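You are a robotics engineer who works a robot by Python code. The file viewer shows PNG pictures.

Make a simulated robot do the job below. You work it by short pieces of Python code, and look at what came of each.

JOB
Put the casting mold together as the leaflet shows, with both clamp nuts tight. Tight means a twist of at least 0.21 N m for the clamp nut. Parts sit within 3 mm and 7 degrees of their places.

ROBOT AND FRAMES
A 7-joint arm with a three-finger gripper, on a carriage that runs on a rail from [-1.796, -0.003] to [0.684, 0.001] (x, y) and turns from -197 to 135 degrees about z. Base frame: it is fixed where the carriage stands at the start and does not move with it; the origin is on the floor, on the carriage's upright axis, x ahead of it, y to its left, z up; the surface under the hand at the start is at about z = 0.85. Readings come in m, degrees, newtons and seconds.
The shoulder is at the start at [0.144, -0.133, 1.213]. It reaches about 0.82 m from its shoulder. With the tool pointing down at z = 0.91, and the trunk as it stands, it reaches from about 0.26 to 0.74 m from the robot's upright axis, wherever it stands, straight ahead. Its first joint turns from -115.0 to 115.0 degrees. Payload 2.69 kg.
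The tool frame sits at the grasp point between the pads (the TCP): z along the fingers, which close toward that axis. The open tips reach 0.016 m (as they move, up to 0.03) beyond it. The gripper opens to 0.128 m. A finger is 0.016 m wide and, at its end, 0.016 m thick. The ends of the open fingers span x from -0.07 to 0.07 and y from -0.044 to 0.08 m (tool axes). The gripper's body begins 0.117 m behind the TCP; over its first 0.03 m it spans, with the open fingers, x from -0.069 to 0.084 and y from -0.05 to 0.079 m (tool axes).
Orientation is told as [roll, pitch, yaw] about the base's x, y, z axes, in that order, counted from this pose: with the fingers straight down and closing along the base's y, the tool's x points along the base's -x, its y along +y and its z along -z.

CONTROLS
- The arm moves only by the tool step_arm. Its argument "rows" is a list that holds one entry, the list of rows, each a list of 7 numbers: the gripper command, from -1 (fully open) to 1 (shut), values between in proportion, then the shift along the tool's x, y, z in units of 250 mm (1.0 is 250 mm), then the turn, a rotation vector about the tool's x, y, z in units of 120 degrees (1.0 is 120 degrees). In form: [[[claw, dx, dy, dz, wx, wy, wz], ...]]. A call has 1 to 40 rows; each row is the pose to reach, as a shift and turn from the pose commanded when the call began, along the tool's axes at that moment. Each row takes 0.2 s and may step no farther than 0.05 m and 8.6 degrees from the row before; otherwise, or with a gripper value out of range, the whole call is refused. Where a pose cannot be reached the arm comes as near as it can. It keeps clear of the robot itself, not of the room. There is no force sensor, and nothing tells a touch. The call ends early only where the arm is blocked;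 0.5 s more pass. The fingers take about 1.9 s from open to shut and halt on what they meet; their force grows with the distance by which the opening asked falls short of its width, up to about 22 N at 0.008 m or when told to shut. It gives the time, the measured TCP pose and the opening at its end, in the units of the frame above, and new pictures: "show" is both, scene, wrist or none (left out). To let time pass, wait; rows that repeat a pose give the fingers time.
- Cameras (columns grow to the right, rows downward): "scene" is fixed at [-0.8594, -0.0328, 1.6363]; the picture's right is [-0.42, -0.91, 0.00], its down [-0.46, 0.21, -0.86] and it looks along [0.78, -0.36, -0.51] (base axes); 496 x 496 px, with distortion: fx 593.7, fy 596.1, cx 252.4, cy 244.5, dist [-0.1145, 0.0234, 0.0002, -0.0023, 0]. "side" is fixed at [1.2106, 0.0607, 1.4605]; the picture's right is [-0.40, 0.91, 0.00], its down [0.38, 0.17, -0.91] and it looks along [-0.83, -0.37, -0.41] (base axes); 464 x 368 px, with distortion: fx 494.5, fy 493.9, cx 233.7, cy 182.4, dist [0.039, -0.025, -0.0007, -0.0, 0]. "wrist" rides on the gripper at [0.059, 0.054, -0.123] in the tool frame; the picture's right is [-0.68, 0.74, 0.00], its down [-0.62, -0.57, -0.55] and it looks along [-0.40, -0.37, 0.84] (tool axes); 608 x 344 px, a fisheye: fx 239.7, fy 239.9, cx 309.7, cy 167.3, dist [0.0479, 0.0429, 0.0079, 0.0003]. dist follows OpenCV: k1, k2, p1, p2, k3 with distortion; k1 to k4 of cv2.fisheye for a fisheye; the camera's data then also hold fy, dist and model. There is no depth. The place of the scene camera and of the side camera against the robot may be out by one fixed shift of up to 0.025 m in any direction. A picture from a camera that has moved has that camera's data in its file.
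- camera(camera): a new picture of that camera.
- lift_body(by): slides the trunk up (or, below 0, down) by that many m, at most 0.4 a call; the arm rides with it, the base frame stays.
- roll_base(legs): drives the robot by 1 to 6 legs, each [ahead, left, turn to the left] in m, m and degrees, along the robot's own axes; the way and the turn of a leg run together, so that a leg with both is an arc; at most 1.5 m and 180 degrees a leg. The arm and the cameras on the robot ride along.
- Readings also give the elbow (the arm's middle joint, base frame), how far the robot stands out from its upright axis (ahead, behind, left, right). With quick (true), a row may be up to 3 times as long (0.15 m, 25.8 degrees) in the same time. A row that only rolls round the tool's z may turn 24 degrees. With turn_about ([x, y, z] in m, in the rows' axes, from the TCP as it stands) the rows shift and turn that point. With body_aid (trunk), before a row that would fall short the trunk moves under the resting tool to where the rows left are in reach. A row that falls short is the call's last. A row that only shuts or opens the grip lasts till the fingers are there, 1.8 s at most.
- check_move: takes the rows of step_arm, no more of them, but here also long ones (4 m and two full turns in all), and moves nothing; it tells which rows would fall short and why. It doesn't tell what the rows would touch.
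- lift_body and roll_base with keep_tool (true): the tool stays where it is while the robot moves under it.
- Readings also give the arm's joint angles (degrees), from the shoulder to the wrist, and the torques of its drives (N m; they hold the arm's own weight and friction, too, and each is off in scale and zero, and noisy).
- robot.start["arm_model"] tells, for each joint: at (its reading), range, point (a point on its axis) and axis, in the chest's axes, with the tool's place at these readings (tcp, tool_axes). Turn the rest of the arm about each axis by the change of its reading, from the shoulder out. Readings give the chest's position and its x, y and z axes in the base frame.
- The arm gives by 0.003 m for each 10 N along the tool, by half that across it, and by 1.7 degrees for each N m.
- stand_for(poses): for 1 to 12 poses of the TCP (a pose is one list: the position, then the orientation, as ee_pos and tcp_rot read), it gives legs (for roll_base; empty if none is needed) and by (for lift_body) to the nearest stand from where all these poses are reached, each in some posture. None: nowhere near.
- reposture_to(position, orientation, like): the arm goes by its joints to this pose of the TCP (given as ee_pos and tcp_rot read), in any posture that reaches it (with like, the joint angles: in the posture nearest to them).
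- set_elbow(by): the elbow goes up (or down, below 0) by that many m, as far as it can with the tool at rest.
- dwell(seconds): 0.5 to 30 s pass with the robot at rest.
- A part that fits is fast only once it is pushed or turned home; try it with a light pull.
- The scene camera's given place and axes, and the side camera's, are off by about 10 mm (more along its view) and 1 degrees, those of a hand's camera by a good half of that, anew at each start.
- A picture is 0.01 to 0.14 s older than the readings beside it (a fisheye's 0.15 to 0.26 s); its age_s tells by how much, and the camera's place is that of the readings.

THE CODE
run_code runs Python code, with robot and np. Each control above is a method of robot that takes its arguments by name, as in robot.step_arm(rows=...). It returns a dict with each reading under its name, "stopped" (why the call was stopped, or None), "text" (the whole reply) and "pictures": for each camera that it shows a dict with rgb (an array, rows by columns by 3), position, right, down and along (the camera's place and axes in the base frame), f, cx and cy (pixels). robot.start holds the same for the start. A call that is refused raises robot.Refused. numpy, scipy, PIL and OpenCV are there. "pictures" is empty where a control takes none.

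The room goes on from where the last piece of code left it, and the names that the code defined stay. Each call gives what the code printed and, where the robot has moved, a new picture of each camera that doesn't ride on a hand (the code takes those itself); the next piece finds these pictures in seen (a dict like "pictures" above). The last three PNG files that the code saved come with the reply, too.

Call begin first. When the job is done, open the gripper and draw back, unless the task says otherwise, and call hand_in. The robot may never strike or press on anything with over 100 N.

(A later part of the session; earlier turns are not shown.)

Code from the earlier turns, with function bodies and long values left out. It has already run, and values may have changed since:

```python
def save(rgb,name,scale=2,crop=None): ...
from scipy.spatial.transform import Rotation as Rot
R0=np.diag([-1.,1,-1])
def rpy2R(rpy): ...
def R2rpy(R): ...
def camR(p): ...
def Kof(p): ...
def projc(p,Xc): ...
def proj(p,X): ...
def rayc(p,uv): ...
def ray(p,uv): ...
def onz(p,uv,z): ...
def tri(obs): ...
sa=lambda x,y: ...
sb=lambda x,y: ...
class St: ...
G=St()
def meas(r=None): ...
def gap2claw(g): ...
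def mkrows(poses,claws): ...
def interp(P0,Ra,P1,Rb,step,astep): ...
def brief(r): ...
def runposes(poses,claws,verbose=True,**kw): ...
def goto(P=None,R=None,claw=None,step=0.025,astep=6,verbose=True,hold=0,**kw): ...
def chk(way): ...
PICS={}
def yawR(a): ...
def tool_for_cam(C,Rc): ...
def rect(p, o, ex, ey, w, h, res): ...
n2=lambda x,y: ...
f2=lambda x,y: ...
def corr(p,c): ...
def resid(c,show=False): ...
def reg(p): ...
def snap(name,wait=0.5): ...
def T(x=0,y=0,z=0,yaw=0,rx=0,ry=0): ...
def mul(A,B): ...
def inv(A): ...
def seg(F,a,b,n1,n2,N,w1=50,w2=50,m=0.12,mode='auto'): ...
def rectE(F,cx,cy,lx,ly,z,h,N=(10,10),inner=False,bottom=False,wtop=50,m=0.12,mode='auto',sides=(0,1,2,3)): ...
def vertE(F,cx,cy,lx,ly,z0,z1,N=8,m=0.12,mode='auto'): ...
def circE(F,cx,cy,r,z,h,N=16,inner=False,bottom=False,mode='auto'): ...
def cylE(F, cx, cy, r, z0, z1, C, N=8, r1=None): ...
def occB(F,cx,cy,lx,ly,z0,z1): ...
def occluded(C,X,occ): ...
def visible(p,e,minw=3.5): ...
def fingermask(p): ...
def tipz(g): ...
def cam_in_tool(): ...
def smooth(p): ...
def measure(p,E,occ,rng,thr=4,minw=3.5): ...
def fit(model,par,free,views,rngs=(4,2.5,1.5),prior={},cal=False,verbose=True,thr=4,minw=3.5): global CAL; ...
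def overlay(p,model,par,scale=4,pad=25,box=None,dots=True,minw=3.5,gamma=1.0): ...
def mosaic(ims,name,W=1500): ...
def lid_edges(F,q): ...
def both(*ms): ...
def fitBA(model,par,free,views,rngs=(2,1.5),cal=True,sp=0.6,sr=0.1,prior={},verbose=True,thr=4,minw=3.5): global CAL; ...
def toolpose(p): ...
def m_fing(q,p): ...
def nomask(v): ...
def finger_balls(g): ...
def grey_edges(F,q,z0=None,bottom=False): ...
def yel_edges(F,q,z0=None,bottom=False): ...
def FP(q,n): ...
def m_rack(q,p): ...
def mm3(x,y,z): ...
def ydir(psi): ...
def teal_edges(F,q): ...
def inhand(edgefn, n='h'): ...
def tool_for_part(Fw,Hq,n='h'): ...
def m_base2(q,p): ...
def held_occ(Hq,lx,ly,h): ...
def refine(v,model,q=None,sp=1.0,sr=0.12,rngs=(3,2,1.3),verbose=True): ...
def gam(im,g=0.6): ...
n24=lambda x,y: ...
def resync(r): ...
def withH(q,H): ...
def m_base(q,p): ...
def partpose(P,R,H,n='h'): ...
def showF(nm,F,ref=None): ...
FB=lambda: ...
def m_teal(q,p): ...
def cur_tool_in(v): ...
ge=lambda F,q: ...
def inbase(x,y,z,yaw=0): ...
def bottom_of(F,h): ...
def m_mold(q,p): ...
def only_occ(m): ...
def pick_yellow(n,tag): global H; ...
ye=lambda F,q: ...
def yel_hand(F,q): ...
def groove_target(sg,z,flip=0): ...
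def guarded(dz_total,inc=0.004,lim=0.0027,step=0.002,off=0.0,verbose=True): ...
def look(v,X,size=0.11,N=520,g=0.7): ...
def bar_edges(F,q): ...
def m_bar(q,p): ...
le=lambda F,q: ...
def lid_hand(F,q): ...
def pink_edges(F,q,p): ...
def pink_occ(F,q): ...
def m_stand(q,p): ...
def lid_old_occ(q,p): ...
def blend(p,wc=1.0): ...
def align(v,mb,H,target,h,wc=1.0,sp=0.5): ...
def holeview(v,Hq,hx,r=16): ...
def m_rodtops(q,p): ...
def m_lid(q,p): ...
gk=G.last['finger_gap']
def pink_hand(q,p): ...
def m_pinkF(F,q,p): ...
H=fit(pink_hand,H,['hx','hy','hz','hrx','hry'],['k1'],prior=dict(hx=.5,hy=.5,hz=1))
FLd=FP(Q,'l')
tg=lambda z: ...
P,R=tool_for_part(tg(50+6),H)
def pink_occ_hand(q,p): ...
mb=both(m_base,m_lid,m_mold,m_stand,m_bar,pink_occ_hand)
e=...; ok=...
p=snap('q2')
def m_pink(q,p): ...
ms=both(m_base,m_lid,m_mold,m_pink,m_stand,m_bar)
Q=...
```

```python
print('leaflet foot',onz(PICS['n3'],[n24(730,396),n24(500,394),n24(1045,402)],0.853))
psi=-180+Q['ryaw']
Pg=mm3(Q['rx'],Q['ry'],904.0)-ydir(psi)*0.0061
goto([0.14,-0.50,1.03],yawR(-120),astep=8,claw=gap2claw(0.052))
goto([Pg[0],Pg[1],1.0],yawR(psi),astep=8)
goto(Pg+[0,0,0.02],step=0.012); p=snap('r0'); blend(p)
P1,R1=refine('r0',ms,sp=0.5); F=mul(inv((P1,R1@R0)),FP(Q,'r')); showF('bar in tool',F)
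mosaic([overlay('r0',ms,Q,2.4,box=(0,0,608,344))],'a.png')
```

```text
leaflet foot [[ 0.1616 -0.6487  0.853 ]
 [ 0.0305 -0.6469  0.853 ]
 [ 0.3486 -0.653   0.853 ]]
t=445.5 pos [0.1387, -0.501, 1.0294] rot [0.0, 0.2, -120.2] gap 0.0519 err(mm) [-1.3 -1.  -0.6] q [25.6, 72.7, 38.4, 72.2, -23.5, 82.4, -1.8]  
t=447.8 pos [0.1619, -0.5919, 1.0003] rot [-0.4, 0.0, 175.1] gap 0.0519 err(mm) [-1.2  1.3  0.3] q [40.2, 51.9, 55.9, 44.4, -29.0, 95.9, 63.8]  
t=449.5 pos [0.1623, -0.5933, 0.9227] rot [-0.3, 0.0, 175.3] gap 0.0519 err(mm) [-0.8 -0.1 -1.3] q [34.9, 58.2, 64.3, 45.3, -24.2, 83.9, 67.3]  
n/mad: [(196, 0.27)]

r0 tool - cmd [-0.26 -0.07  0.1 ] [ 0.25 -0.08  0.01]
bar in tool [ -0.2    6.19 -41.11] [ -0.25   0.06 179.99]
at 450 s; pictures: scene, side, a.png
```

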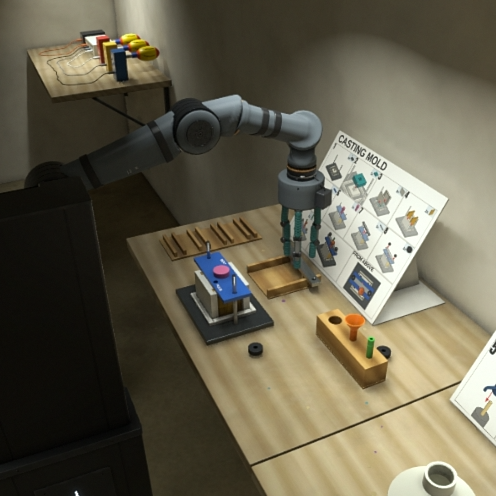

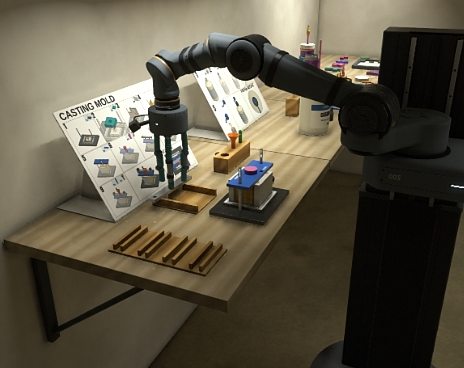

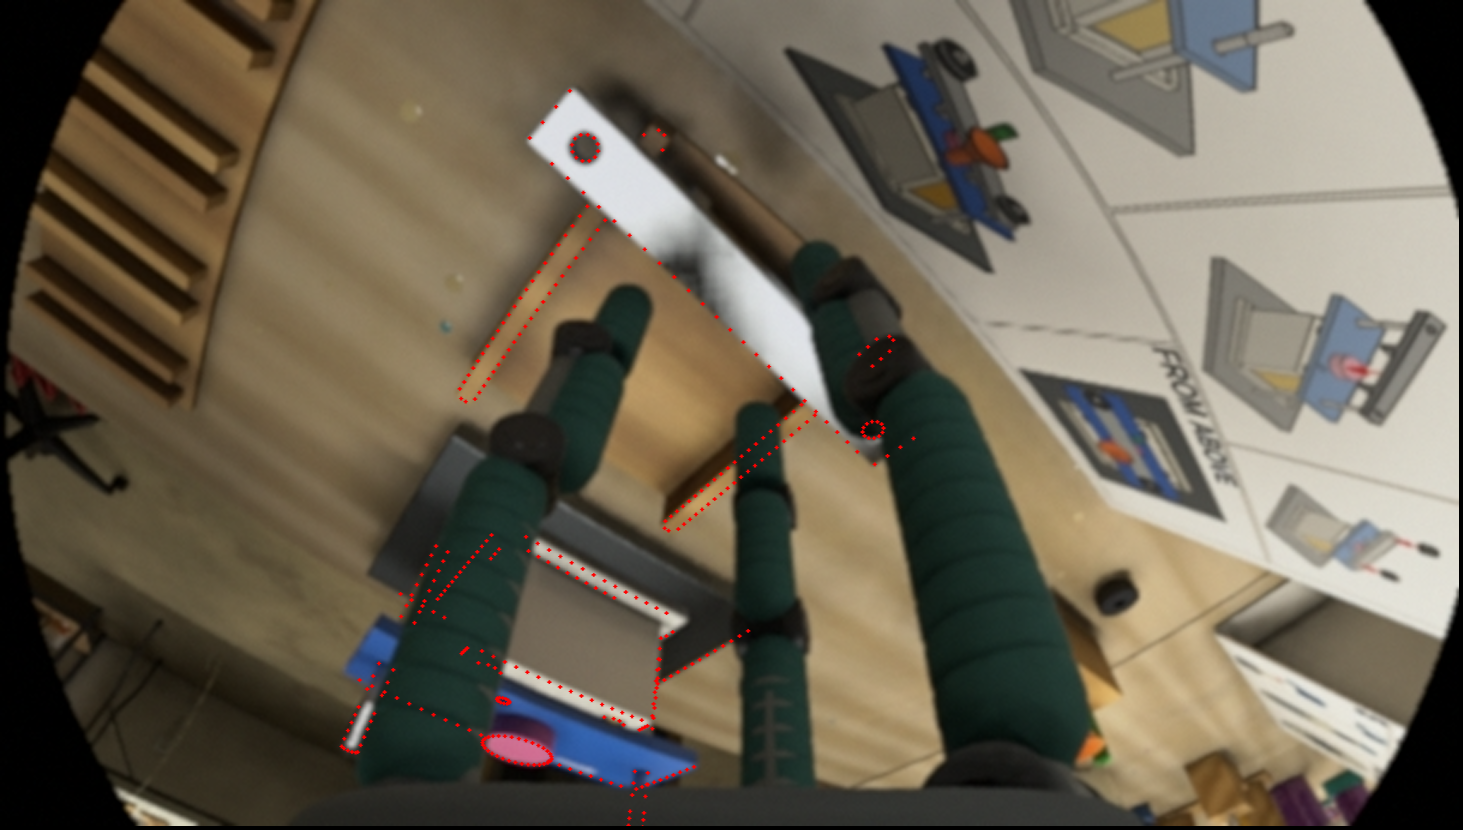

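```python
goto(Pg+mm3(0.2,0,-0.1),step=0.005)
goto(claw=1); gr=G.last['finger_gap']
goto(G.pos+[0,0,0.006],step=0.003); p=snap('r1')
def bar_hand(F,q):
    E=rectE(F,0,0,q['rL'],q['rW'],0,q['rH'],(30,6),wtop=q['rW'],m=0.05,mode='top')
    for sg in(-1,1): E+=circE(F,sg*q['rhx'],0,q['rhr'],0,6,16,inner=True,mode='top')
    return E
H=dict(Q,hx=0,hy=6.2,hz=-21,hyaw=180,hrx=0,hry=0)
H=fit(inhand(bar_hand),H,['hx','hy','hz','hyaw','hry'],['r1'],prior=dict(hz=0.5,hry=0.3))
goto(G.pos+[0,0,0.016],step=0.004)
for d in ([0,0.02,0],[0,-0.01,0]): goto(G.pos+d,step=0.02)
p=snap('r2',4)
H2=fit(inhand(bar_hand),H,['hx','hy','hz','hyaw','hry'],['r2'],prior=dict(hz=0.5,hry=0.3))
mosaic([overlay(v,inhand(bar_hand),H,4,15) for v in ['r1','r2']],'a.png',1700)
```

```text
t=451.3 pos [0.1626, -0.5939, 0.9035] rot [-0.3, 0.0, 175.3] gap 0.0519 err(mm) [-0.7 -0.7 -0.4] q [34.0, 59.2, 66.6, 45.2, -23.1, 81.1, 68.2]  
t=452.3 pos [0.1626, -0.5938, 0.9036] rot [-0.2, 0.1, 175.3] gap 0.0345 err(mm) [-0.7 -0.6 -0.3] q [33.9, 59.3, 66.5, 45.2, -23.1, 81.1, 68.2]  
t=453.2 pos [0.1622, -0.593, 0.9093] rot [-0.2, 0.1, 175.3] gap 0.0345 err(mm) [-1.1  0.2 -0.6] q [33.0, 60.4, 67.1, 42.9, -23.9, 83.3, 67.3]  
n/mad: [(49, 0.12)]
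hx=-0.30(0.22), hy=6.12(0.29), hz=-20.88(0.74), hyaw=180.05(0.26), hry=-0.09(0.53)
t=454.7 pos [0.1624, -0.593, 0.9259] rot [-0.3, 0.0, 175.3] gap 0.0345 err(mm) [-0.9  0.2 -0. ] q [33.8, 59.4, 65.1, 43.2, -24.7, 85.4, 66.7]  
t=455.4 pos [0.1627, -0.5731, 0.9255] rot [-0.1, 0.0, 175.2] gap 0.0345 err(mm) [-0.6  0.1 -0.4] q [27.3, 67.0, 63.2, 47.5, -23.5, 82.2, 66.7]  
t=456.2 pos [0.1624, -0.5841, 0.9262] rot [0.2, 0.3, 175.3] gap 0.0345 err(mm) [-0.9 -0.9  0.3] q [29.8, 64.2, 64.1, 45.8, -23.6, 82.9, 66.7]  
n/mad: [(49, 0.14)]
hx=-0.27(0.22), hy=6.08(0.28), hz=-20.90(0.70), hyaw=180.00(0.26), hry=-0.12(0.48)
at 460 s; pictures: scene, side, a.png
```

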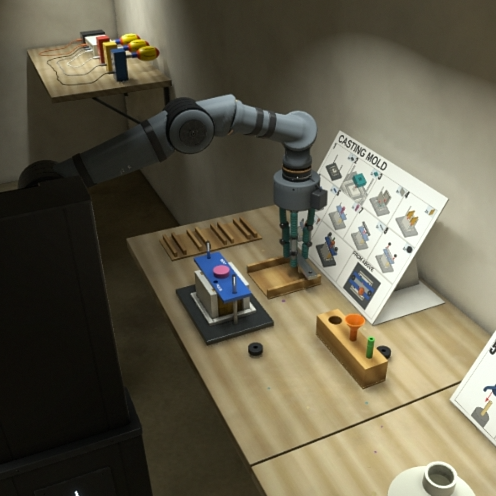

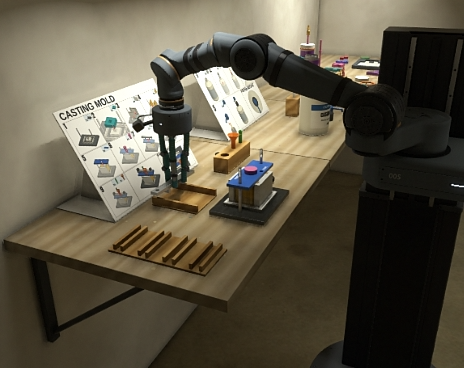

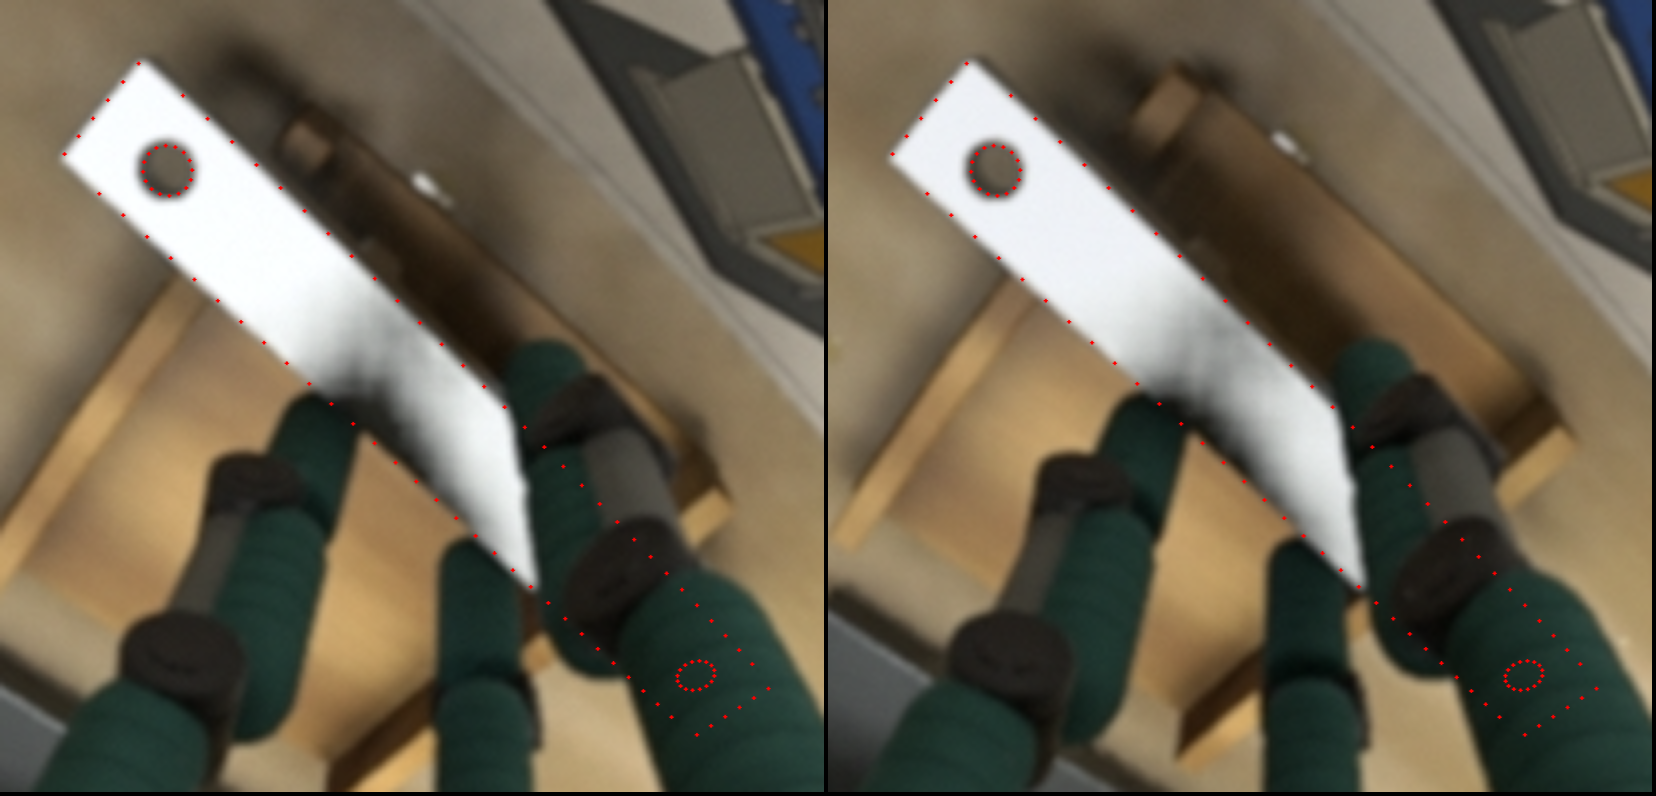

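```python
H.update(hx=-0.28,hy=6.1,hz=-20.9,hyaw=180,hry=0,hrx=0)
goto([0.15,-0.53,0.98],step=0.015)
goto([0.13,-0.50,1.045],step=0.015)
P,R=tool_for_part(inbase(0,0,989+9),H)
goto([P[0],P[1],1.045],R,step=0.015); assert abs(G.last['finger_gap']-gr)<0.001
goto(P,R,step=0.006); p=snap('r3')
mb=both(m_base,m_lid,m_mold,m_pink,m_stand,held_occ(H,174,22,12))
e,Fb=align('r3',mb,H,inbase(0,0,985.5),9)
H2=fit(inhand(bar_hand),H,['hx','hy','hz','hyaw','hry'],['r3'],prior=dict(hz=0.3,hry=0.2),rngs=(1.5,1.2))
mosaic(holeview('r3',H,72)[:2]+[overlay('r3',both(mb,inhand(bar_hand)),withH(Q,H),4,box=(150,0,500,250))],'a.png')
```

```text
t=461.9 pos [0.15, -0.53, 0.9808] rot [0.2, 0.4, 175.3] gap 0.0345 err(mm) [0.  0.  0.8] q [19.1, 78.1, 52.5, 56.9, -23.8, 83.6, 63.2]  
t=463.3 pos [0.1294, -0.4996, 1.0445] rot [0.2, 0.4, 175.3] gap 0.0345 err(mm) [-0.6  0.4 -0.5] q [19.5, 80.7, 42.2, 61.5, -26.6, 90.9, 57.4]  
t=465.5 pos [0.1147, -0.3755, 1.0444] rot [0.0, 0.2, 179.8] gap 0.0345 err(mm) [ 0.6  1.3 -0.6] q [-2.5, 107.7, 28.8, 85.5, -21.6, 77.6, 52.9]  
t=466.9 pos [0.1127, -0.376, 1.0187] rot [0.0, 0.2, 179.8] gap 0.0345 err(mm) [-1.4  0.8 -0.2] q [-4.0, 109.1, 31.5, 87.4, -19.7, 71.9, 55.0]  
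blend-cmd [-0.55  0.09  0.11]
n/mad: [(145, 0.29)]

r3 tool - cmd [-0.33  0.49  0.18] [ 0.08 -0.25 -0.38]
bottom/target [-0.24  0.53  3.68] [ 0.08 -0.25 -0.38]
n/mad: [(43, 0.18)]
hx=-0.25(0.20), hy=5.99(0.27), hz=-20.89(0.48), hyaw=179.99(0.25), hry=-0.00(0.33)
at 467 s; pictures: scene, side, a.png
```

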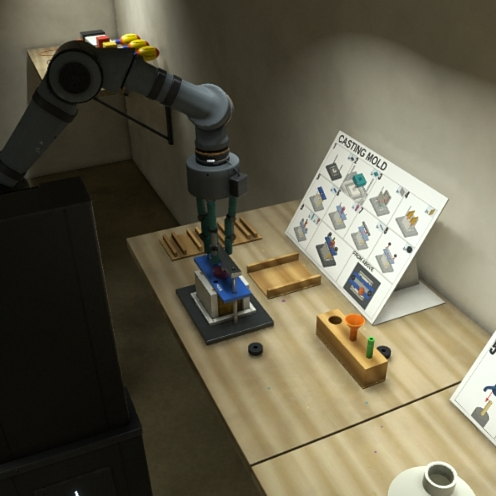

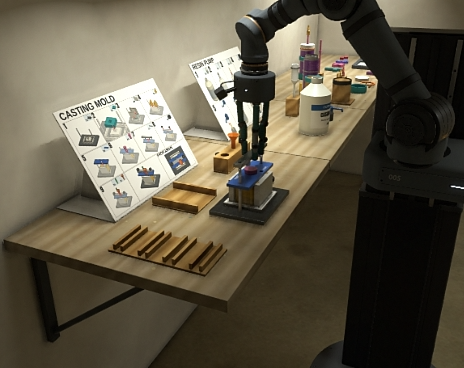

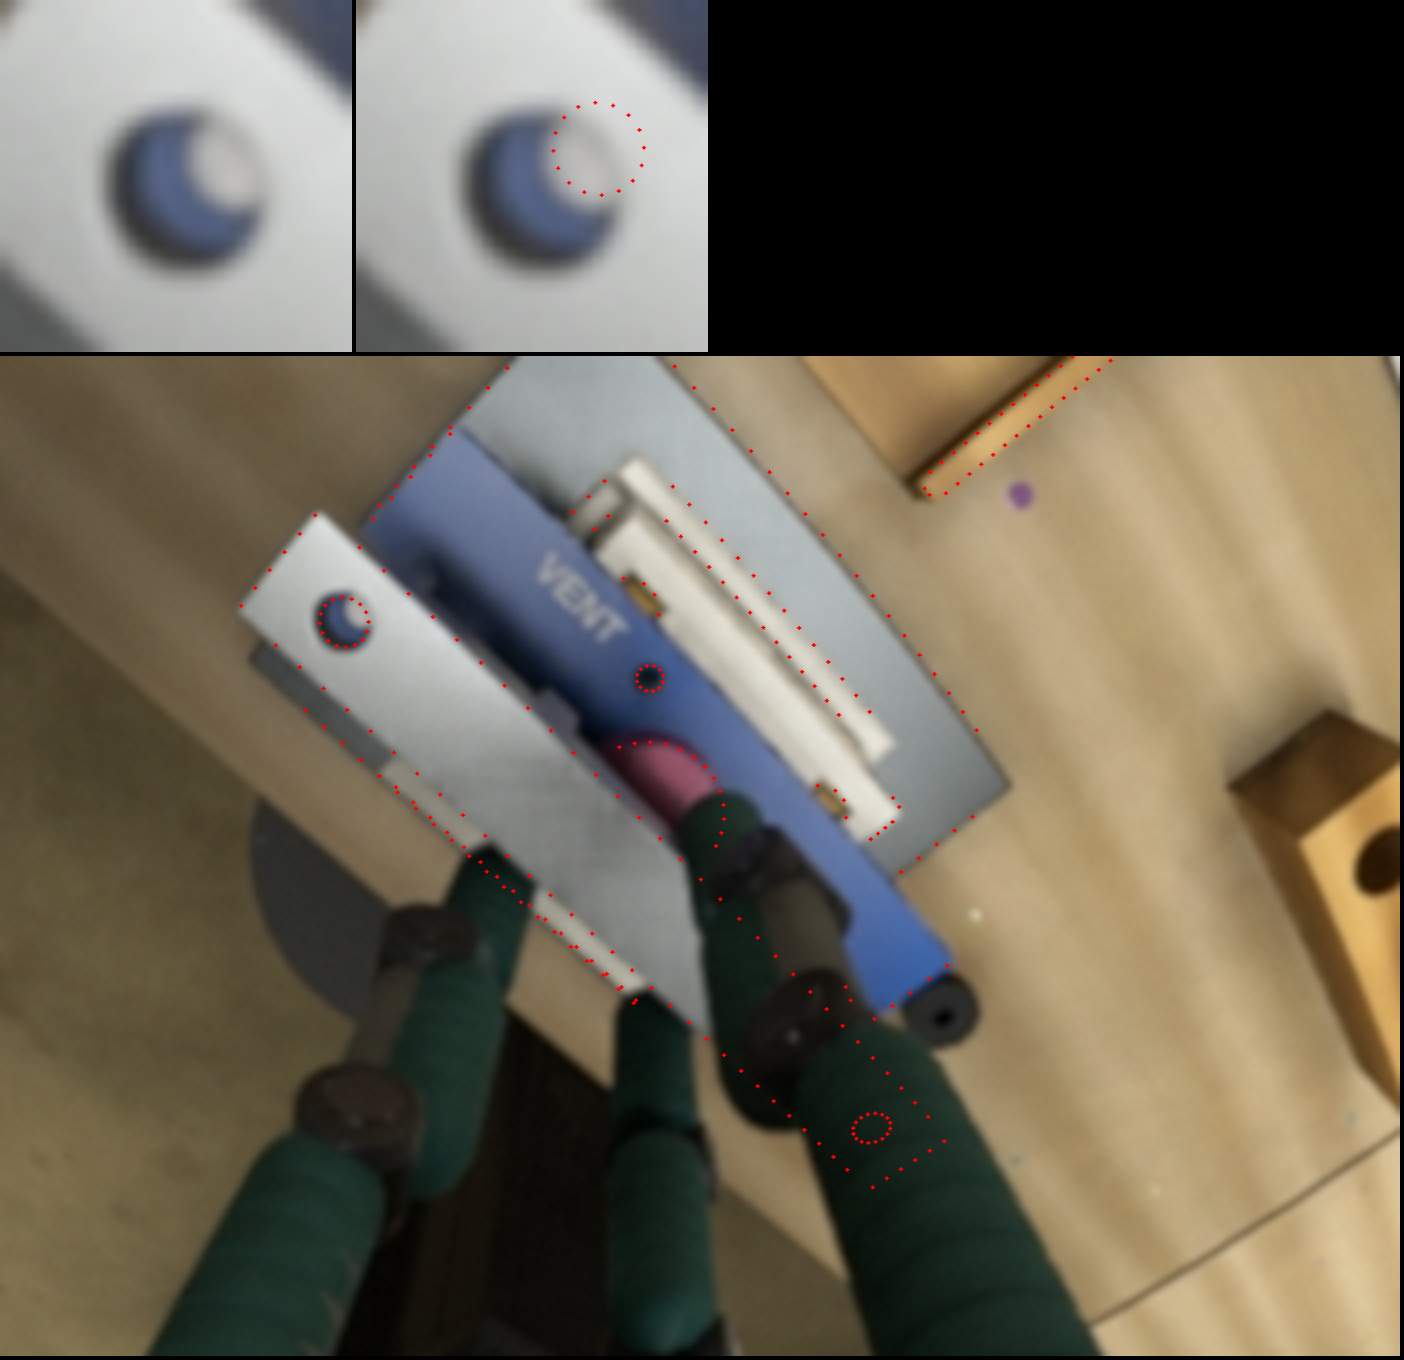

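```python
goto(G.pos+mm3(0.3,0,-3.5),Rot.from_euler('z',0.33,degrees=True).as_matrix()@G.R,step=0.002); p=snap('r4')
e,Fb=align('r4',mb,H,inbase(0,0,985.5),9); print(G.last['joint torques'])
ims=holeview('r4',H,72)[:2]
ok=guarded(0.0075,inc=0.0015,lim=0.002)
p=snap('r5'); e,Fb=align('r5',mb,H,inbase(0,0,978),9)
H2=fit(inhand(bar_hand),H,['hx','hy','hz','hyaw','hry'],['r5'],prior=dict(hz=0.3,hry=1),rngs=(1.5,1.2))
mosaic(ims+holeview('r5',H,72)[:2],'a.png')
```

```text
t=468.0 pos [0.1144, -0.3765, 1.0156] rot [0.0, 0.2, -179.7] gap 0.0345 err(mm) [-0.   0.3  0.2] q [-4.1, 109.2, 31.9, 87.6, -19.5, 71.4, 54.7]  
blend-cmd [-0.09  0.1   0.41]
n/mad: [(148, 0.28)]

r4 tool - cmd [-0.36  0.43  0.77] [ 0.08 -0.2  -0.27]
bottom/target [0.05 0.47 0.76] [ 0.08 -0.2   0.06]
[-0.35, 0.25, -12.39, -4.88, 0.03, -0.05, 0.04]
z 1013.9 [-1.2 -0.2 -0.5] [-0.53, 0.59, -12.7, -4.96, 0.08, -0.07] 0.0345
z 1012.4 [-0.6 -0.6 -0.6] [-0.39, 0.58, -12.46, -5.03, 0.1, -0.05] 0.0345
z 1010.9 [-0.1  0.1  0.2] [-0.5, 0.65, -12.63, -4.82, 0.06, -0.08] 0.0345
z 1009.4 [0.9 0.9 0. ] [-0.61, 0.43, -12.68, -4.83, 0.08, -0.02] 0.0345
z 1007.9 [ 0.7  0.5 -0.3] [0.6, -0.29, -12.16, -5.41, 0.02, 0.05] 0.0345
blend-cmd [-0.11 -0.16  0.29]
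n/mad: [(147, 0.25)]

r5 tool - cmd [-0.06  0.4   0.08] [ 0.02 -0.2  -0.21]
bottom/target [0.36 0.41 0.08] [ 0.02 -0.2   0.12]
n/mad: [(46, 0.26)]
hx=-0.76(0.44), hy=5.65(0.70), hz=-23.98(1.97), hyaw=180.53(0.66), hry=-0.37(1.67)
at 472 s; pictures: scene, side, a.png
```

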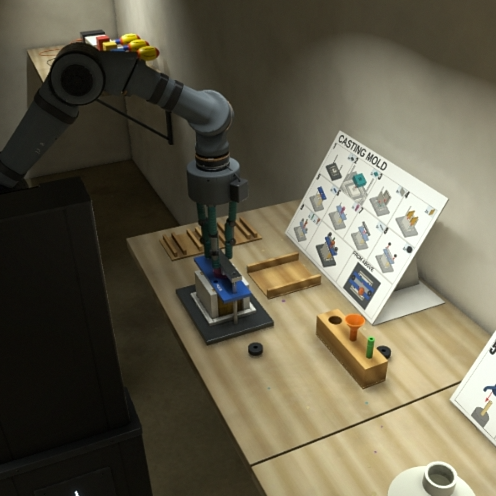

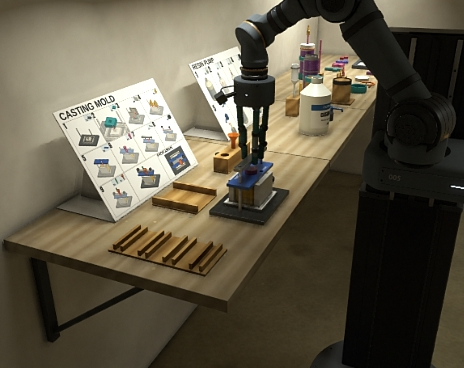

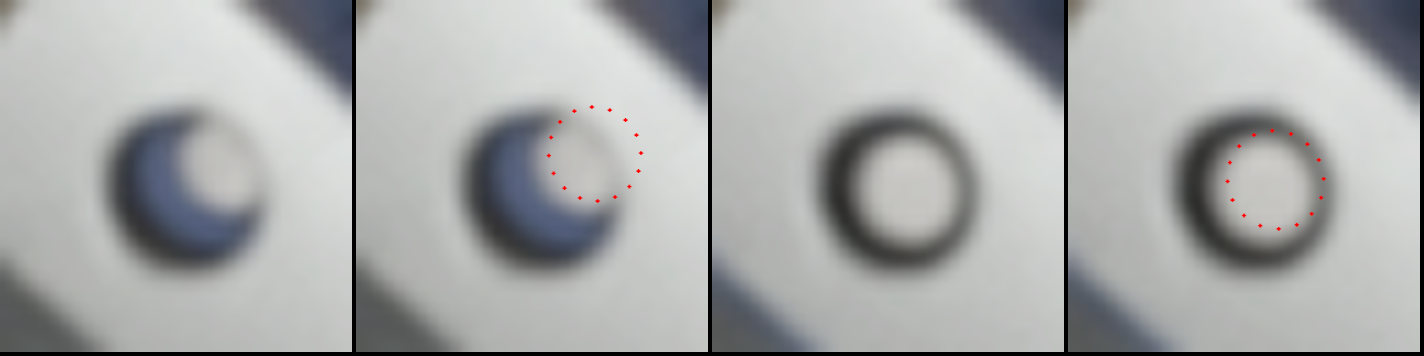

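```python
ok=guarded(0.016,inc=0.004,lim=0.0025)
if ok: ok=guarded(0.010,inc=0.0015,lim=0.0018)
p=snap('r6'); e,Fb=align('r6',mb,H,inbase(0,0,956),9,wc=0.2)
mosaic([overlay('r6',both(mb,inhand(bar_hand)),withH(Q,H),4,box=(150,0,500,250))],'a.png')
```

```text
z 1003.9 [ 0.5 -0.7 -0.6] [-0.58, 0.39, -12.43, -4.96, 0.07, -0.06] 0.0345
z 999.9 [ 0.1 -0.8 -0.7] [-0.59, 0.38, -12.86, -4.73, 0.07, -0.04] 0.0345
z 995.9 [0.4 0.6 0. ] [-0.63, 0.55, -12.54, -4.92, 0.05, -0.02] 0.0345
z 991.9 [-0.1 -0.6 -0.4] [-0.37, 0.25, -12.25, -5.09, 0.04, -0.09] 0.0345
z 990.4 [ 1.1  0.6 -0.6] [-0.53, 0.6, -12.68, -4.7, 0.07, -0.03] 0.0345
z 988.9 [ 1.7  0.  -0.2] [-0.56, 0.33, -12.9, -4.88, 0.07, -0.02] 0.0345
z 987.4 [-0.5  0.3 -0.1] [-0.59, 0.68, -12.89, -4.77, 0.06, -0.05] 0.0345
z 985.9 [-0.   0.5 -1.5] [-0.77, -0.12, -12.73, -4.98, -0.01, -0.07] 0.0345
z 984.4 [-0.6  0.6  0.1] [-0.38, 0.22, -12.83, -4.87, 0.09, -0.03] 0.0345
z 982.9 [-0.6  0.7  1.4] [-0.16, -0.15, -11.41, -4.24, -0.12, -0.17] 0.0345
z 981.9 [-0.6  0.8  2.3] [-0.72, 0.63, -10.43, -3.01, 0.14, 0.2] 0.0345
lagging
blend-cmd [-0.22  0.2   2.81]
n/mad: [(184, 0.29)]

r6 tool - cmd [0.43 0.22 2.48] [-0.02 -0.07 -0.3 ]
bottom/target [ 0.77  0.2  -1.52] [-0.02 -0.07  0.03]
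at 478 s; pictures: scene, side, a.png
```

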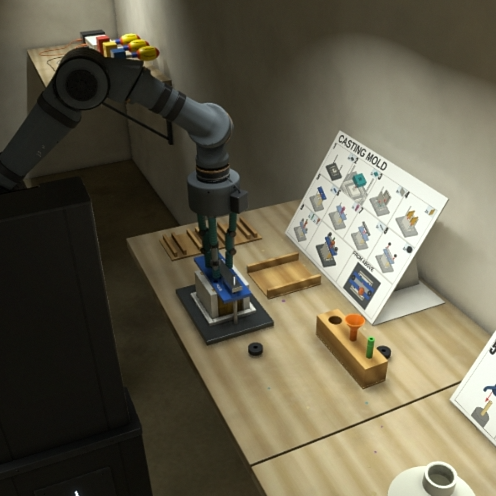

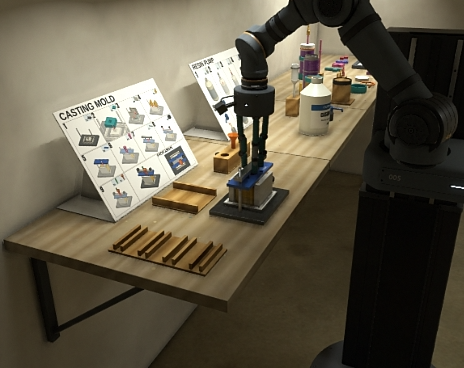

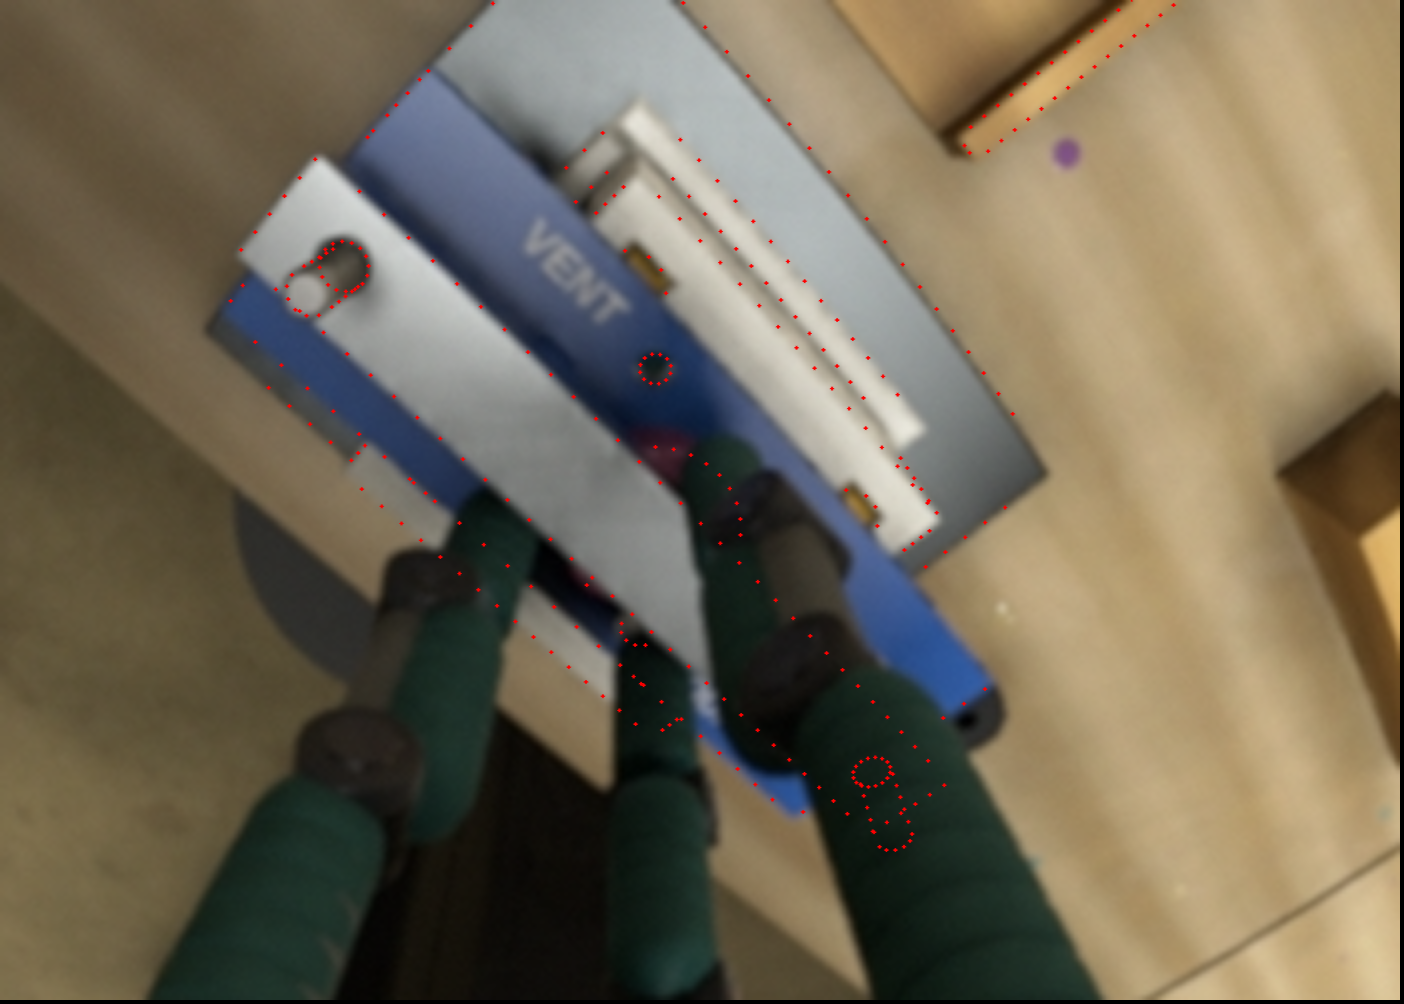

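```python
goto(G.pos+mm3(0,0,2.8),step=0.002)
goto(claw=gap2claw(0.050))
goto(G.pos+[0,0,0.02],step=0.005)
goto([G.pos[0],G.pos[1],1.035],step=0.015)
goto([0.114,-0.385,1.03],yawR(-137),astep=8,claw=-1,hold=3); p=snap('s0'); blend(p)
goto([0.114,-0.385,1.03],yawR(-47),astep=8); p=snap('s1'); blend(p)
Q.update(rx=Q['bx'],ry=Q['by'],rz=963.5,ryaw=0.2)
def m_bar(q,p):
    F=FP(q,'r'); return rectE(F,0,0,q['rL'],q['rW'],0,q['rH'],(30,5),wtop=q['rW'],m=0.05,mode='sil'),[occB(F,0,0,q['rL'],q['rW'],-q['rH'],0)]
ms=both(m_base,m_lid,m_mold,m_pink,m_stand,m_bar)
Q=fitBA(ms,Q,['lx','ly','lz','lyaw','kx','ky','rx','ry','rz','ryaw'],['s0','s1'],cal=False,rngs=(2.5,1.5,1.2),sp=0.5)
for n in('l','k','r'): showF(n,FP(Q,n),FB())
goto([-0.045,-0.40,1.03],yawR(-47),claw=gap2claw(0.06))
goto([-0.045,-0.40,0.94]); p=snap('s2'); blend(p)
goto([-0.045,-0.39,0.94],yawR(-137),astep=8); p=snap('s3'); blend(p)
mosaic([overlay(v,ms,Q,3.5,box=(200,0,410,200)) for v in ['s0','s1']]+[look(v,[-0.044,-0.39,0.86],0.03,480,0.5) for v in ['s2','s3','r6','k2','B1','m0']],'a.png')
```

```text
t=479.0 pos [0.1139, -0.3759, 0.9849] rot [0.1, 0.1, -179.8] gap 0.0345 err(mm) [-0.5  0.9  0.2] q [-5.9, 110.6, 35.2, 89.5, -17.4, 64.9, 57.1]  
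t=479.8 pos [0.1139, -0.3759, 0.985] rot [0.0, 0.3, -179.7] gap 0.0502 err(mm) [-0.5  0.9  0.3] q [-5.9, 110.6, 35.2, 89.5, -17.3, 64.9, 57.1]  
t=481.0 pos [0.1143, -0.3763, 1.0045] rot [0.0, 0.3, -179.7] gap 0.0502 err(mm) [-0.1  0.5 -0.2] q [-4.5, 109.5, 32.8, 88.7, -18.6, 68.7, 55.6]  
t=482.1 pos [0.1155, -0.3757, 1.0353] rot [0.0, 0.2, -179.7] gap 0.0502 err(mm) [1.1 1.1 0.3] q [-2.2, 107.4, 29.4, 87.1, -20.7, 75.0, 53.3]  
t=483.9 pos [0.114, -0.3854, 1.0299] rot [-0.1, 0.2, -137.1] gap 0.1279 err(mm) [ 0.  -0.4 -0.1] q [0.6, 104.6, 30.0, 87.0, -20.7, 74.4, 11.0]  
t=487.2 pos [0.1138, -0.3852, 1.0297] rot [0.0, -0.1, -46.9] gap 0.1279 err(mm) [-0.2 -0.2 -0.3] q [-0.6, 105.7, 30.7, 87.2, -20.2, 73.0, -78.7]  
n/mad: [(384, 0.22), (356, 0.2)]
lx=113.95(0.13), ly=-382.82(0.08), lz=941.33(0.24), lyaw=0.22(0.09), kx=114.53(0.22), ky=-383.25(0.11), rx=115.37(0.15), ry=-383.10(0.08), rz=963.39(0.25), ryaw=0.29(0.07)
l [ -0.47   0.09 941.33] [0.   0.   0.04]
k [  0.11  -0.34 954.91] [ 0.    0.   -0.19]
r [  0.95  -0.18 963.39] [0.  0.  0.1]
t=489.5 pos [-0.0456, -0.3982, 1.03] rot [0.2, -0.4, -47.0] gap 0.0598 err(mm) [-0.6  1.8  0. ] q [20.5, 106.1, 36.4, 76.2, -22.4, 79.9, -102.5]  
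t=490.7 pos [-0.0458, -0.3991, 0.9405] rot [0.2, -0.3, -47.0] gap 0.0598 err(mm) [-0.8  0.9  0.5] q [15.4, 110.5, 46.3, 80.0, -16.8, 63.0, -96.1]  
t=493.9 pos [-0.0458, -0.3892, 0.9397] rot [0.2, -0.2, -137.6] gap 0.0598 err(mm) [-0.8  0.8 -0.3] q [13.2, 113.0, 45.2, 81.3, -16.8, 62.4, -5.6]
at 494 s; pictures: scene, side, a.png
```

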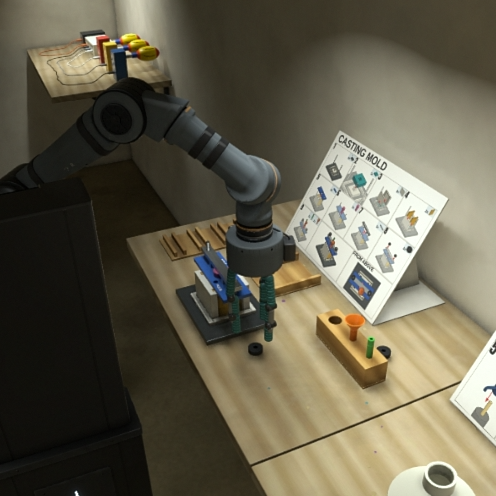

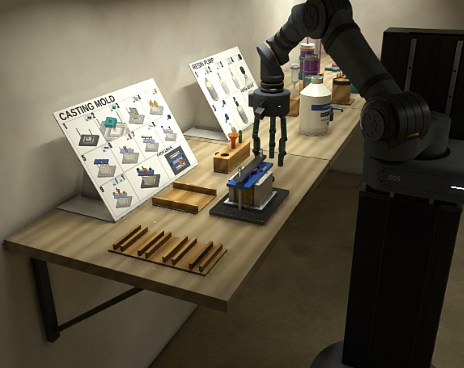

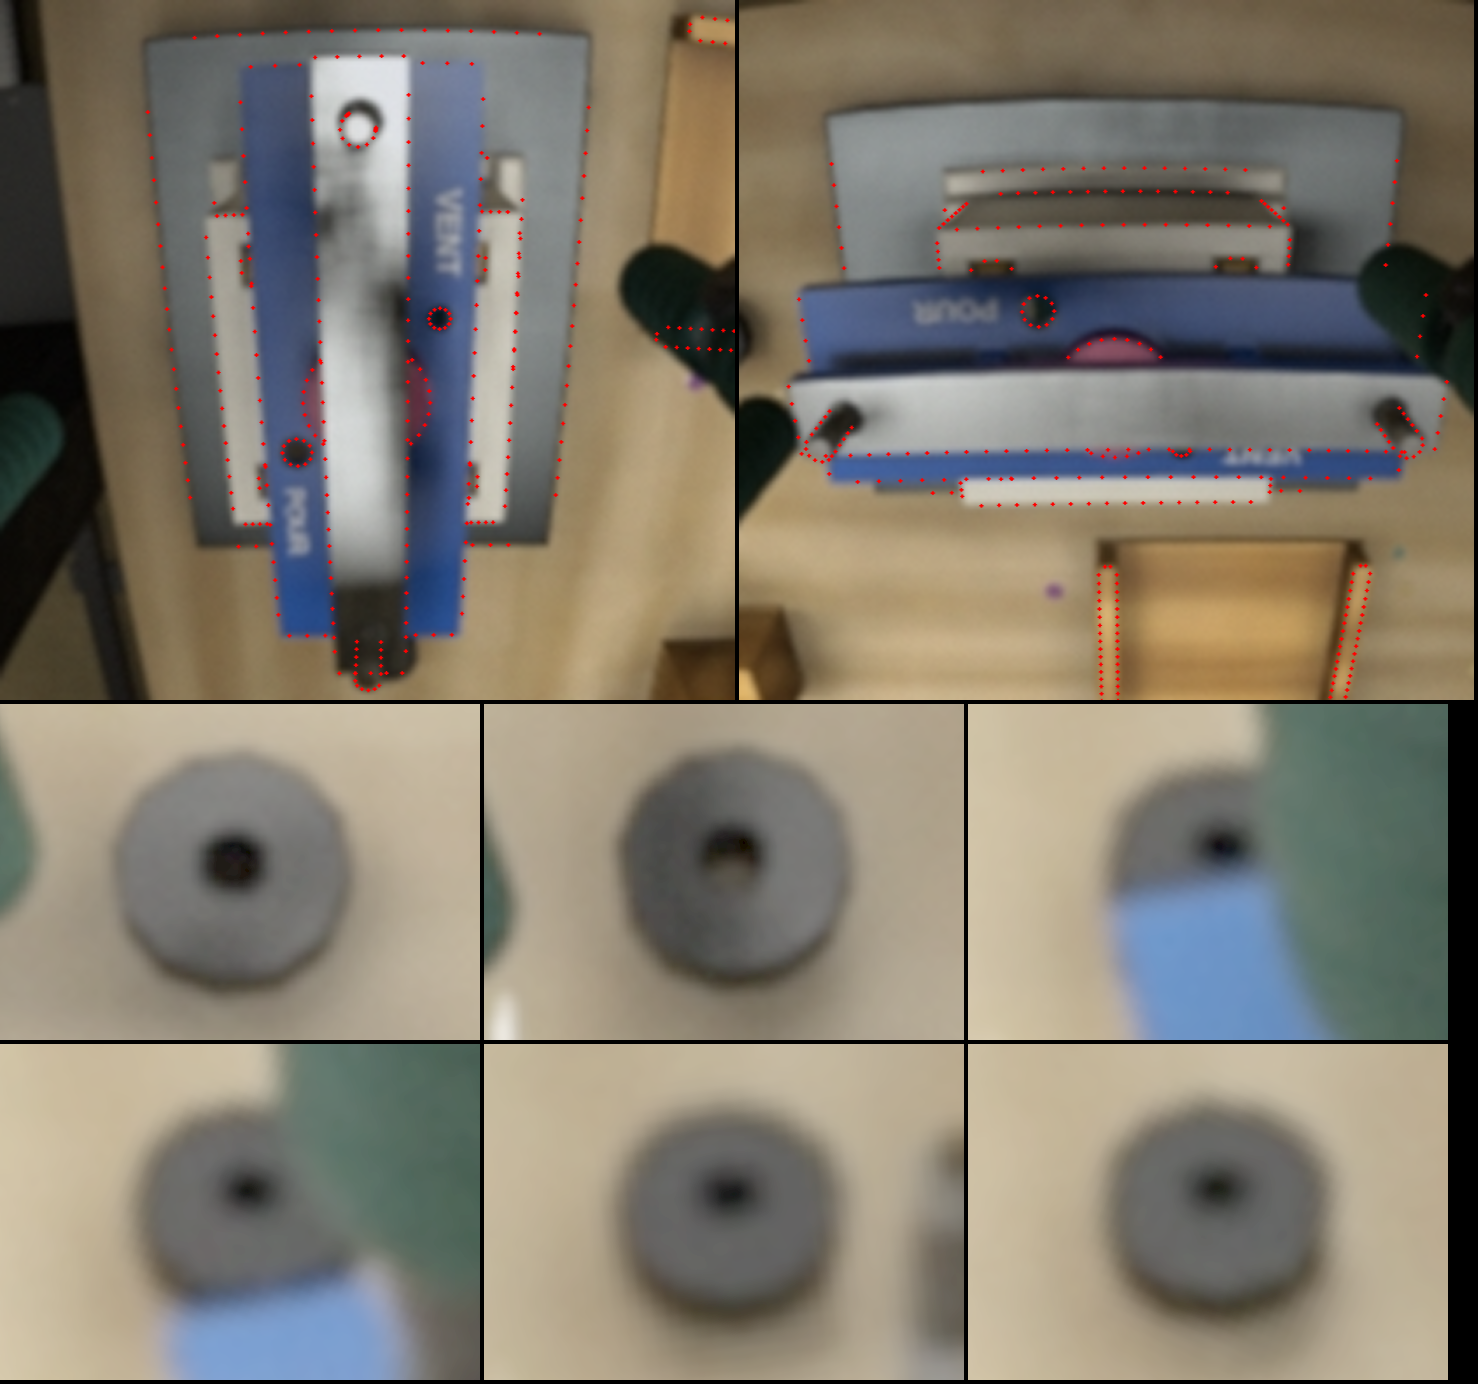

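```python
def nut_edges(F,q,p,hole=True,bottom=True):
    E=circE(F,0,0,q['nr'],0,q['nH'],36,mode='sil')+cylE(F,0,0,q['nr'],-q['nH']+2,-2,p['position'],3)
    if bottom: E+=circE(F,0,0,q['nr'],-q['nH'],q['nH'],36,bottom=True,mode='sil')
    if hole: E+=circE(F,0,0,q['nhr'],0,6,12,inner=True,mode='top')
    return E
def m_nut(n): return lambda q,p:(nut_edges(FP(q,n),q,p),[])
Q.update(N1x=-44.3,N1y=-389.3,N1z=864,N1yaw=0,N2x=-162.5,N2y=-611.5,N2z=864,N2yaw=0,nr=14.5,nH=12,nhr=3.5)
Q=fit(m_nut('N1'),Q,['N1x','N1y','N1z','nr','nH','nhr'],['s2','s3','p0','p1','B1','m0','b3','b6','y4','y8','A0','n2','C0'],rngs=(3,2,1.3),minw=1.5)
Q=fit(m_nut('N2'),Q,['N2x','N2y'],['p1','n3','l0','r0','A2','L0','l5'],rngs=(4,2,1.3),minw=1.5)
mosaic([gam(overlay(v,m_nut('N1'),Q,9,6,minw=1.5)) for v in ['s2','s3','p0','p1','b6','y8','n2']]+[gam(overlay(v,m_nut('N2'),Q,9,6,minw=1.5)) for v in ['p1','n3','l0','r0']],'a.png')
```

```text
n/mad: [(48, 0.47), (45, 0.73), (40, 0.31), (48, 0.53), (48, 0.29), (48, 0.21), (48, 0.2), (43, 0.13), (36, 0.15), (28, 0.4), (46, 0.16), (44, 0.23), (40, 0.39)]
N1x=-43.21(0.13), N1y=-389.07(0.08), N1z=865.03(0.21), nr=14.56(0.09), nH=8.77(0.38), nhr=3.54(0.12)
n/mad: [(48, 0.07), (41, 0.28), (40, 0.25), (41, 0.35), (47, 0.25), (42, 0.22), (41, 0.17)]
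N2x=-161.30(0.13), N2y=-609.50(0.11)
at 494 s; pictures: a.png
```

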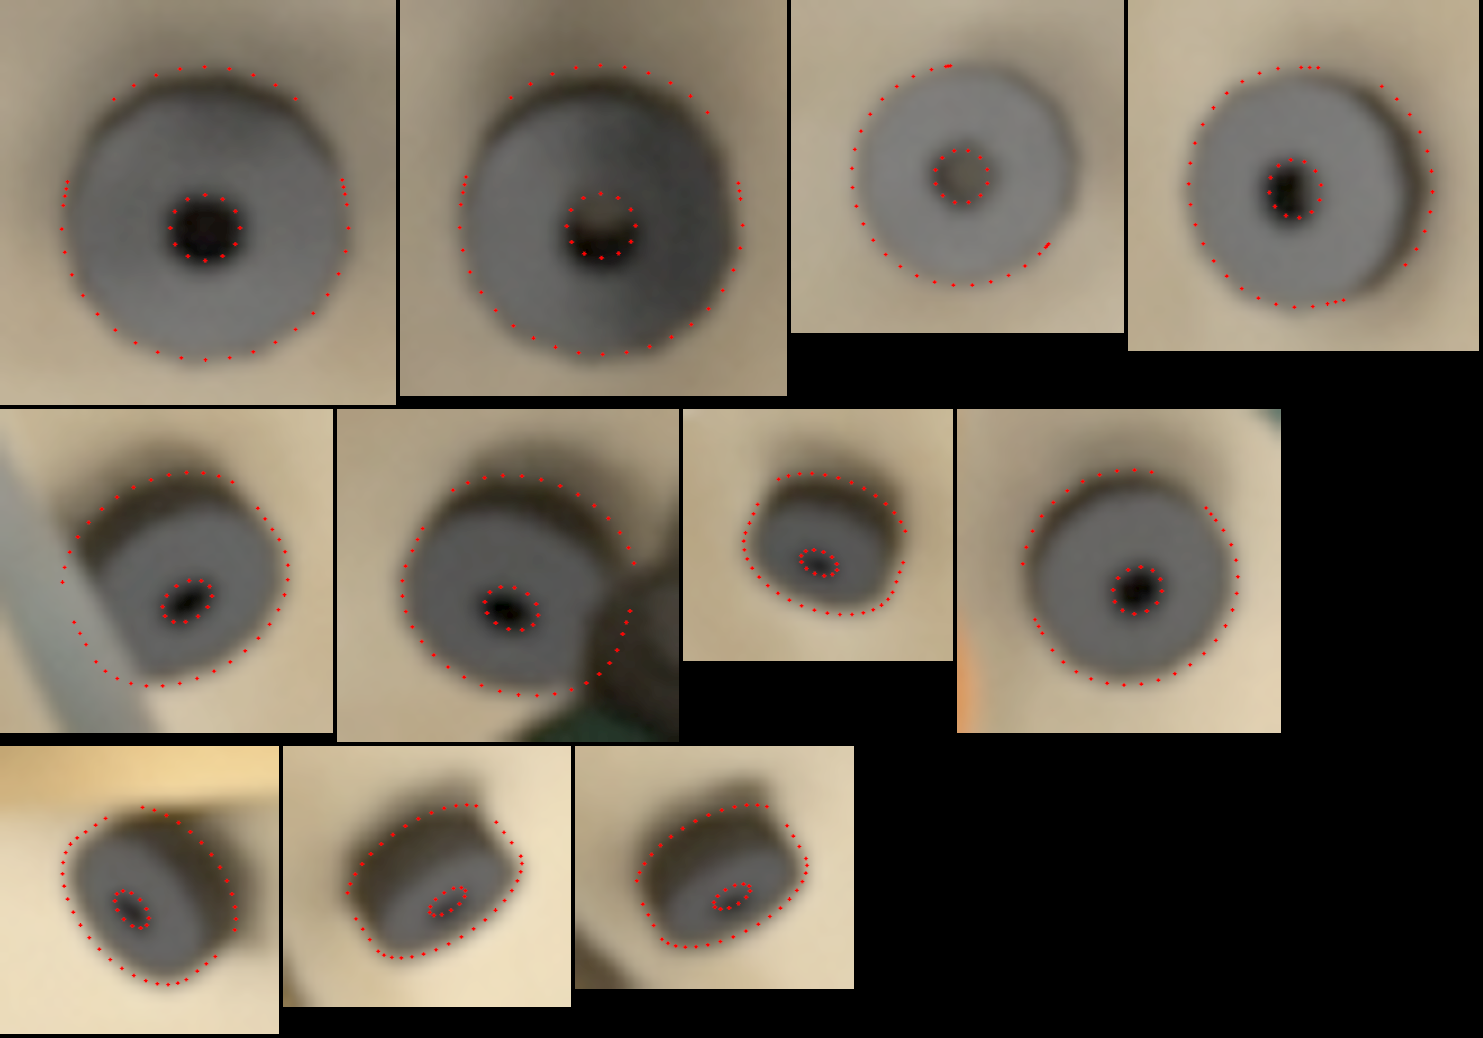

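```python
Q['nH']=13
def nut_top(F,q,p): return circE(F,0,0,q['nr'],0,q['nH'],36,mode='sil')+circE(F,0,0,q['nhr'],0,6,16,inner=True,mode='top')
def nut_hand(q,p):
    P,R=toolpose(p); return nut_top(mul((P,R@R0),FP(q,'h')),q,p),[]
def pick_nut(n,psi,tag):
    global H,gn
    Pg=mm3(Q[n+'x'],Q[n+'y'],883.6)
    goto([Pg[0],Pg[1],G.pos[2]],yawR(psi),claw=gap2claw(0.046),astep=8)
    goto(Pg+[0,0,0.018],step=0.012); p=snap(tag+'0'); blend(p)
    q=fit(lambda q,p:(nut_top(FP(q,n),q,p),[]),Q,[n+'x',n+'y'],[tag+'0'],rngs=(3,2,1.3),minw=1.5)
    P1,R1=toolpose(p); F=mul(inv((P1,R1@R0)),FP(q,n)); showF('nut in tool',F); d=F[0]*1000
    assert np.abs(d[:2]).max()<3
    goto(G.pos+(G.R@R0)@mm3(d[0]*.8,d[1]*.8,-18),step=0.006); print(G.last['joint torques'])
    goto(claw=1); gn=G.last['finger_gap']; print(G.last['joint torques'])
    goto(G.pos+[0,0,0.012],step=0.004); p=snap(tag+'1')
    H=dict(Q,hx=0,hy=0,hz=-18.5,hyaw=0,hrx=0,hry=0)
    H=fit(nut_hand,H,['hx','hy','hz'],[tag+'1'],prior=dict(hx=.15,hy=.15,hz=2),minw=1.5)
pick_nut('N1',-137,'u')
mosaic([gam(overlay('u1',nut_hand,H,7,25))],'a.png')
```

```text
t=495.2 pos [-0.0435, -0.3887, 0.9395] rot [0.1, -0.3, -137.5] gap 0.0457 err(mm) [-0.3  0.4 -0.5] q [12.8, 113.2, 45.1, 81.6, -16.8, 62.2, -5.5]  
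t=496.5 pos [-0.0418, -0.388, 0.9016] rot [0.0, -0.2, -137.4] gap 0.0457 err(mm) [ 1.4  1.1 -0. ] q [11.7, 114.2, 49.8, 82.2, -14.8, 55.9, -3.5]  
n/mad: [(35, 0.27)]
N1x=-43.19(0.19), N1y=-389.07(0.18)
nut in tool [  0.7    0.26 -36.55] [  0.2   -0.09 137.3 ]
t=498.1 pos [-0.0439, -0.3883, 0.8816] rot [0.1, -0.2, -137.4] gap 0.0457 err(mm) [-0.4  1.3 -2. ] q [11.4, 114.4, 52.2, 82.0, -14.0, 53.2, -2.7]  
[-0.56, 0.7, -14.38, -3.88, 0.06, -0.05, 0.04]
t=498.8 pos [-0.0437, -0.3881, 0.8816] rot [0.1, -0.2, -137.4] gap 0.0285 err(mm) [-0.2  1.5 -2. ] q [11.4, 114.4, 52.2, 82.1, -14.0, 53.1, -2.7]  
[-0.17, 0.19, -14.23, -4.22, 0.0, 0.05, 0.03]
t=499.7 pos [-0.0433, -0.3888, 0.8953] rot [0.1, -0.2, -137.5] gap 0.0285 err(mm) [ 0.2  0.8 -0.3] q [11.8, 114.1, 50.6, 82.3, -14.5, 54.9, -3.2]  
n/mad: [(16, 0.22)]
hx=-1.15(0.39), hy=-0.03(0.26), hz=-17.65(0.85)
at 500 s; pictures: scene, side, a.png
```

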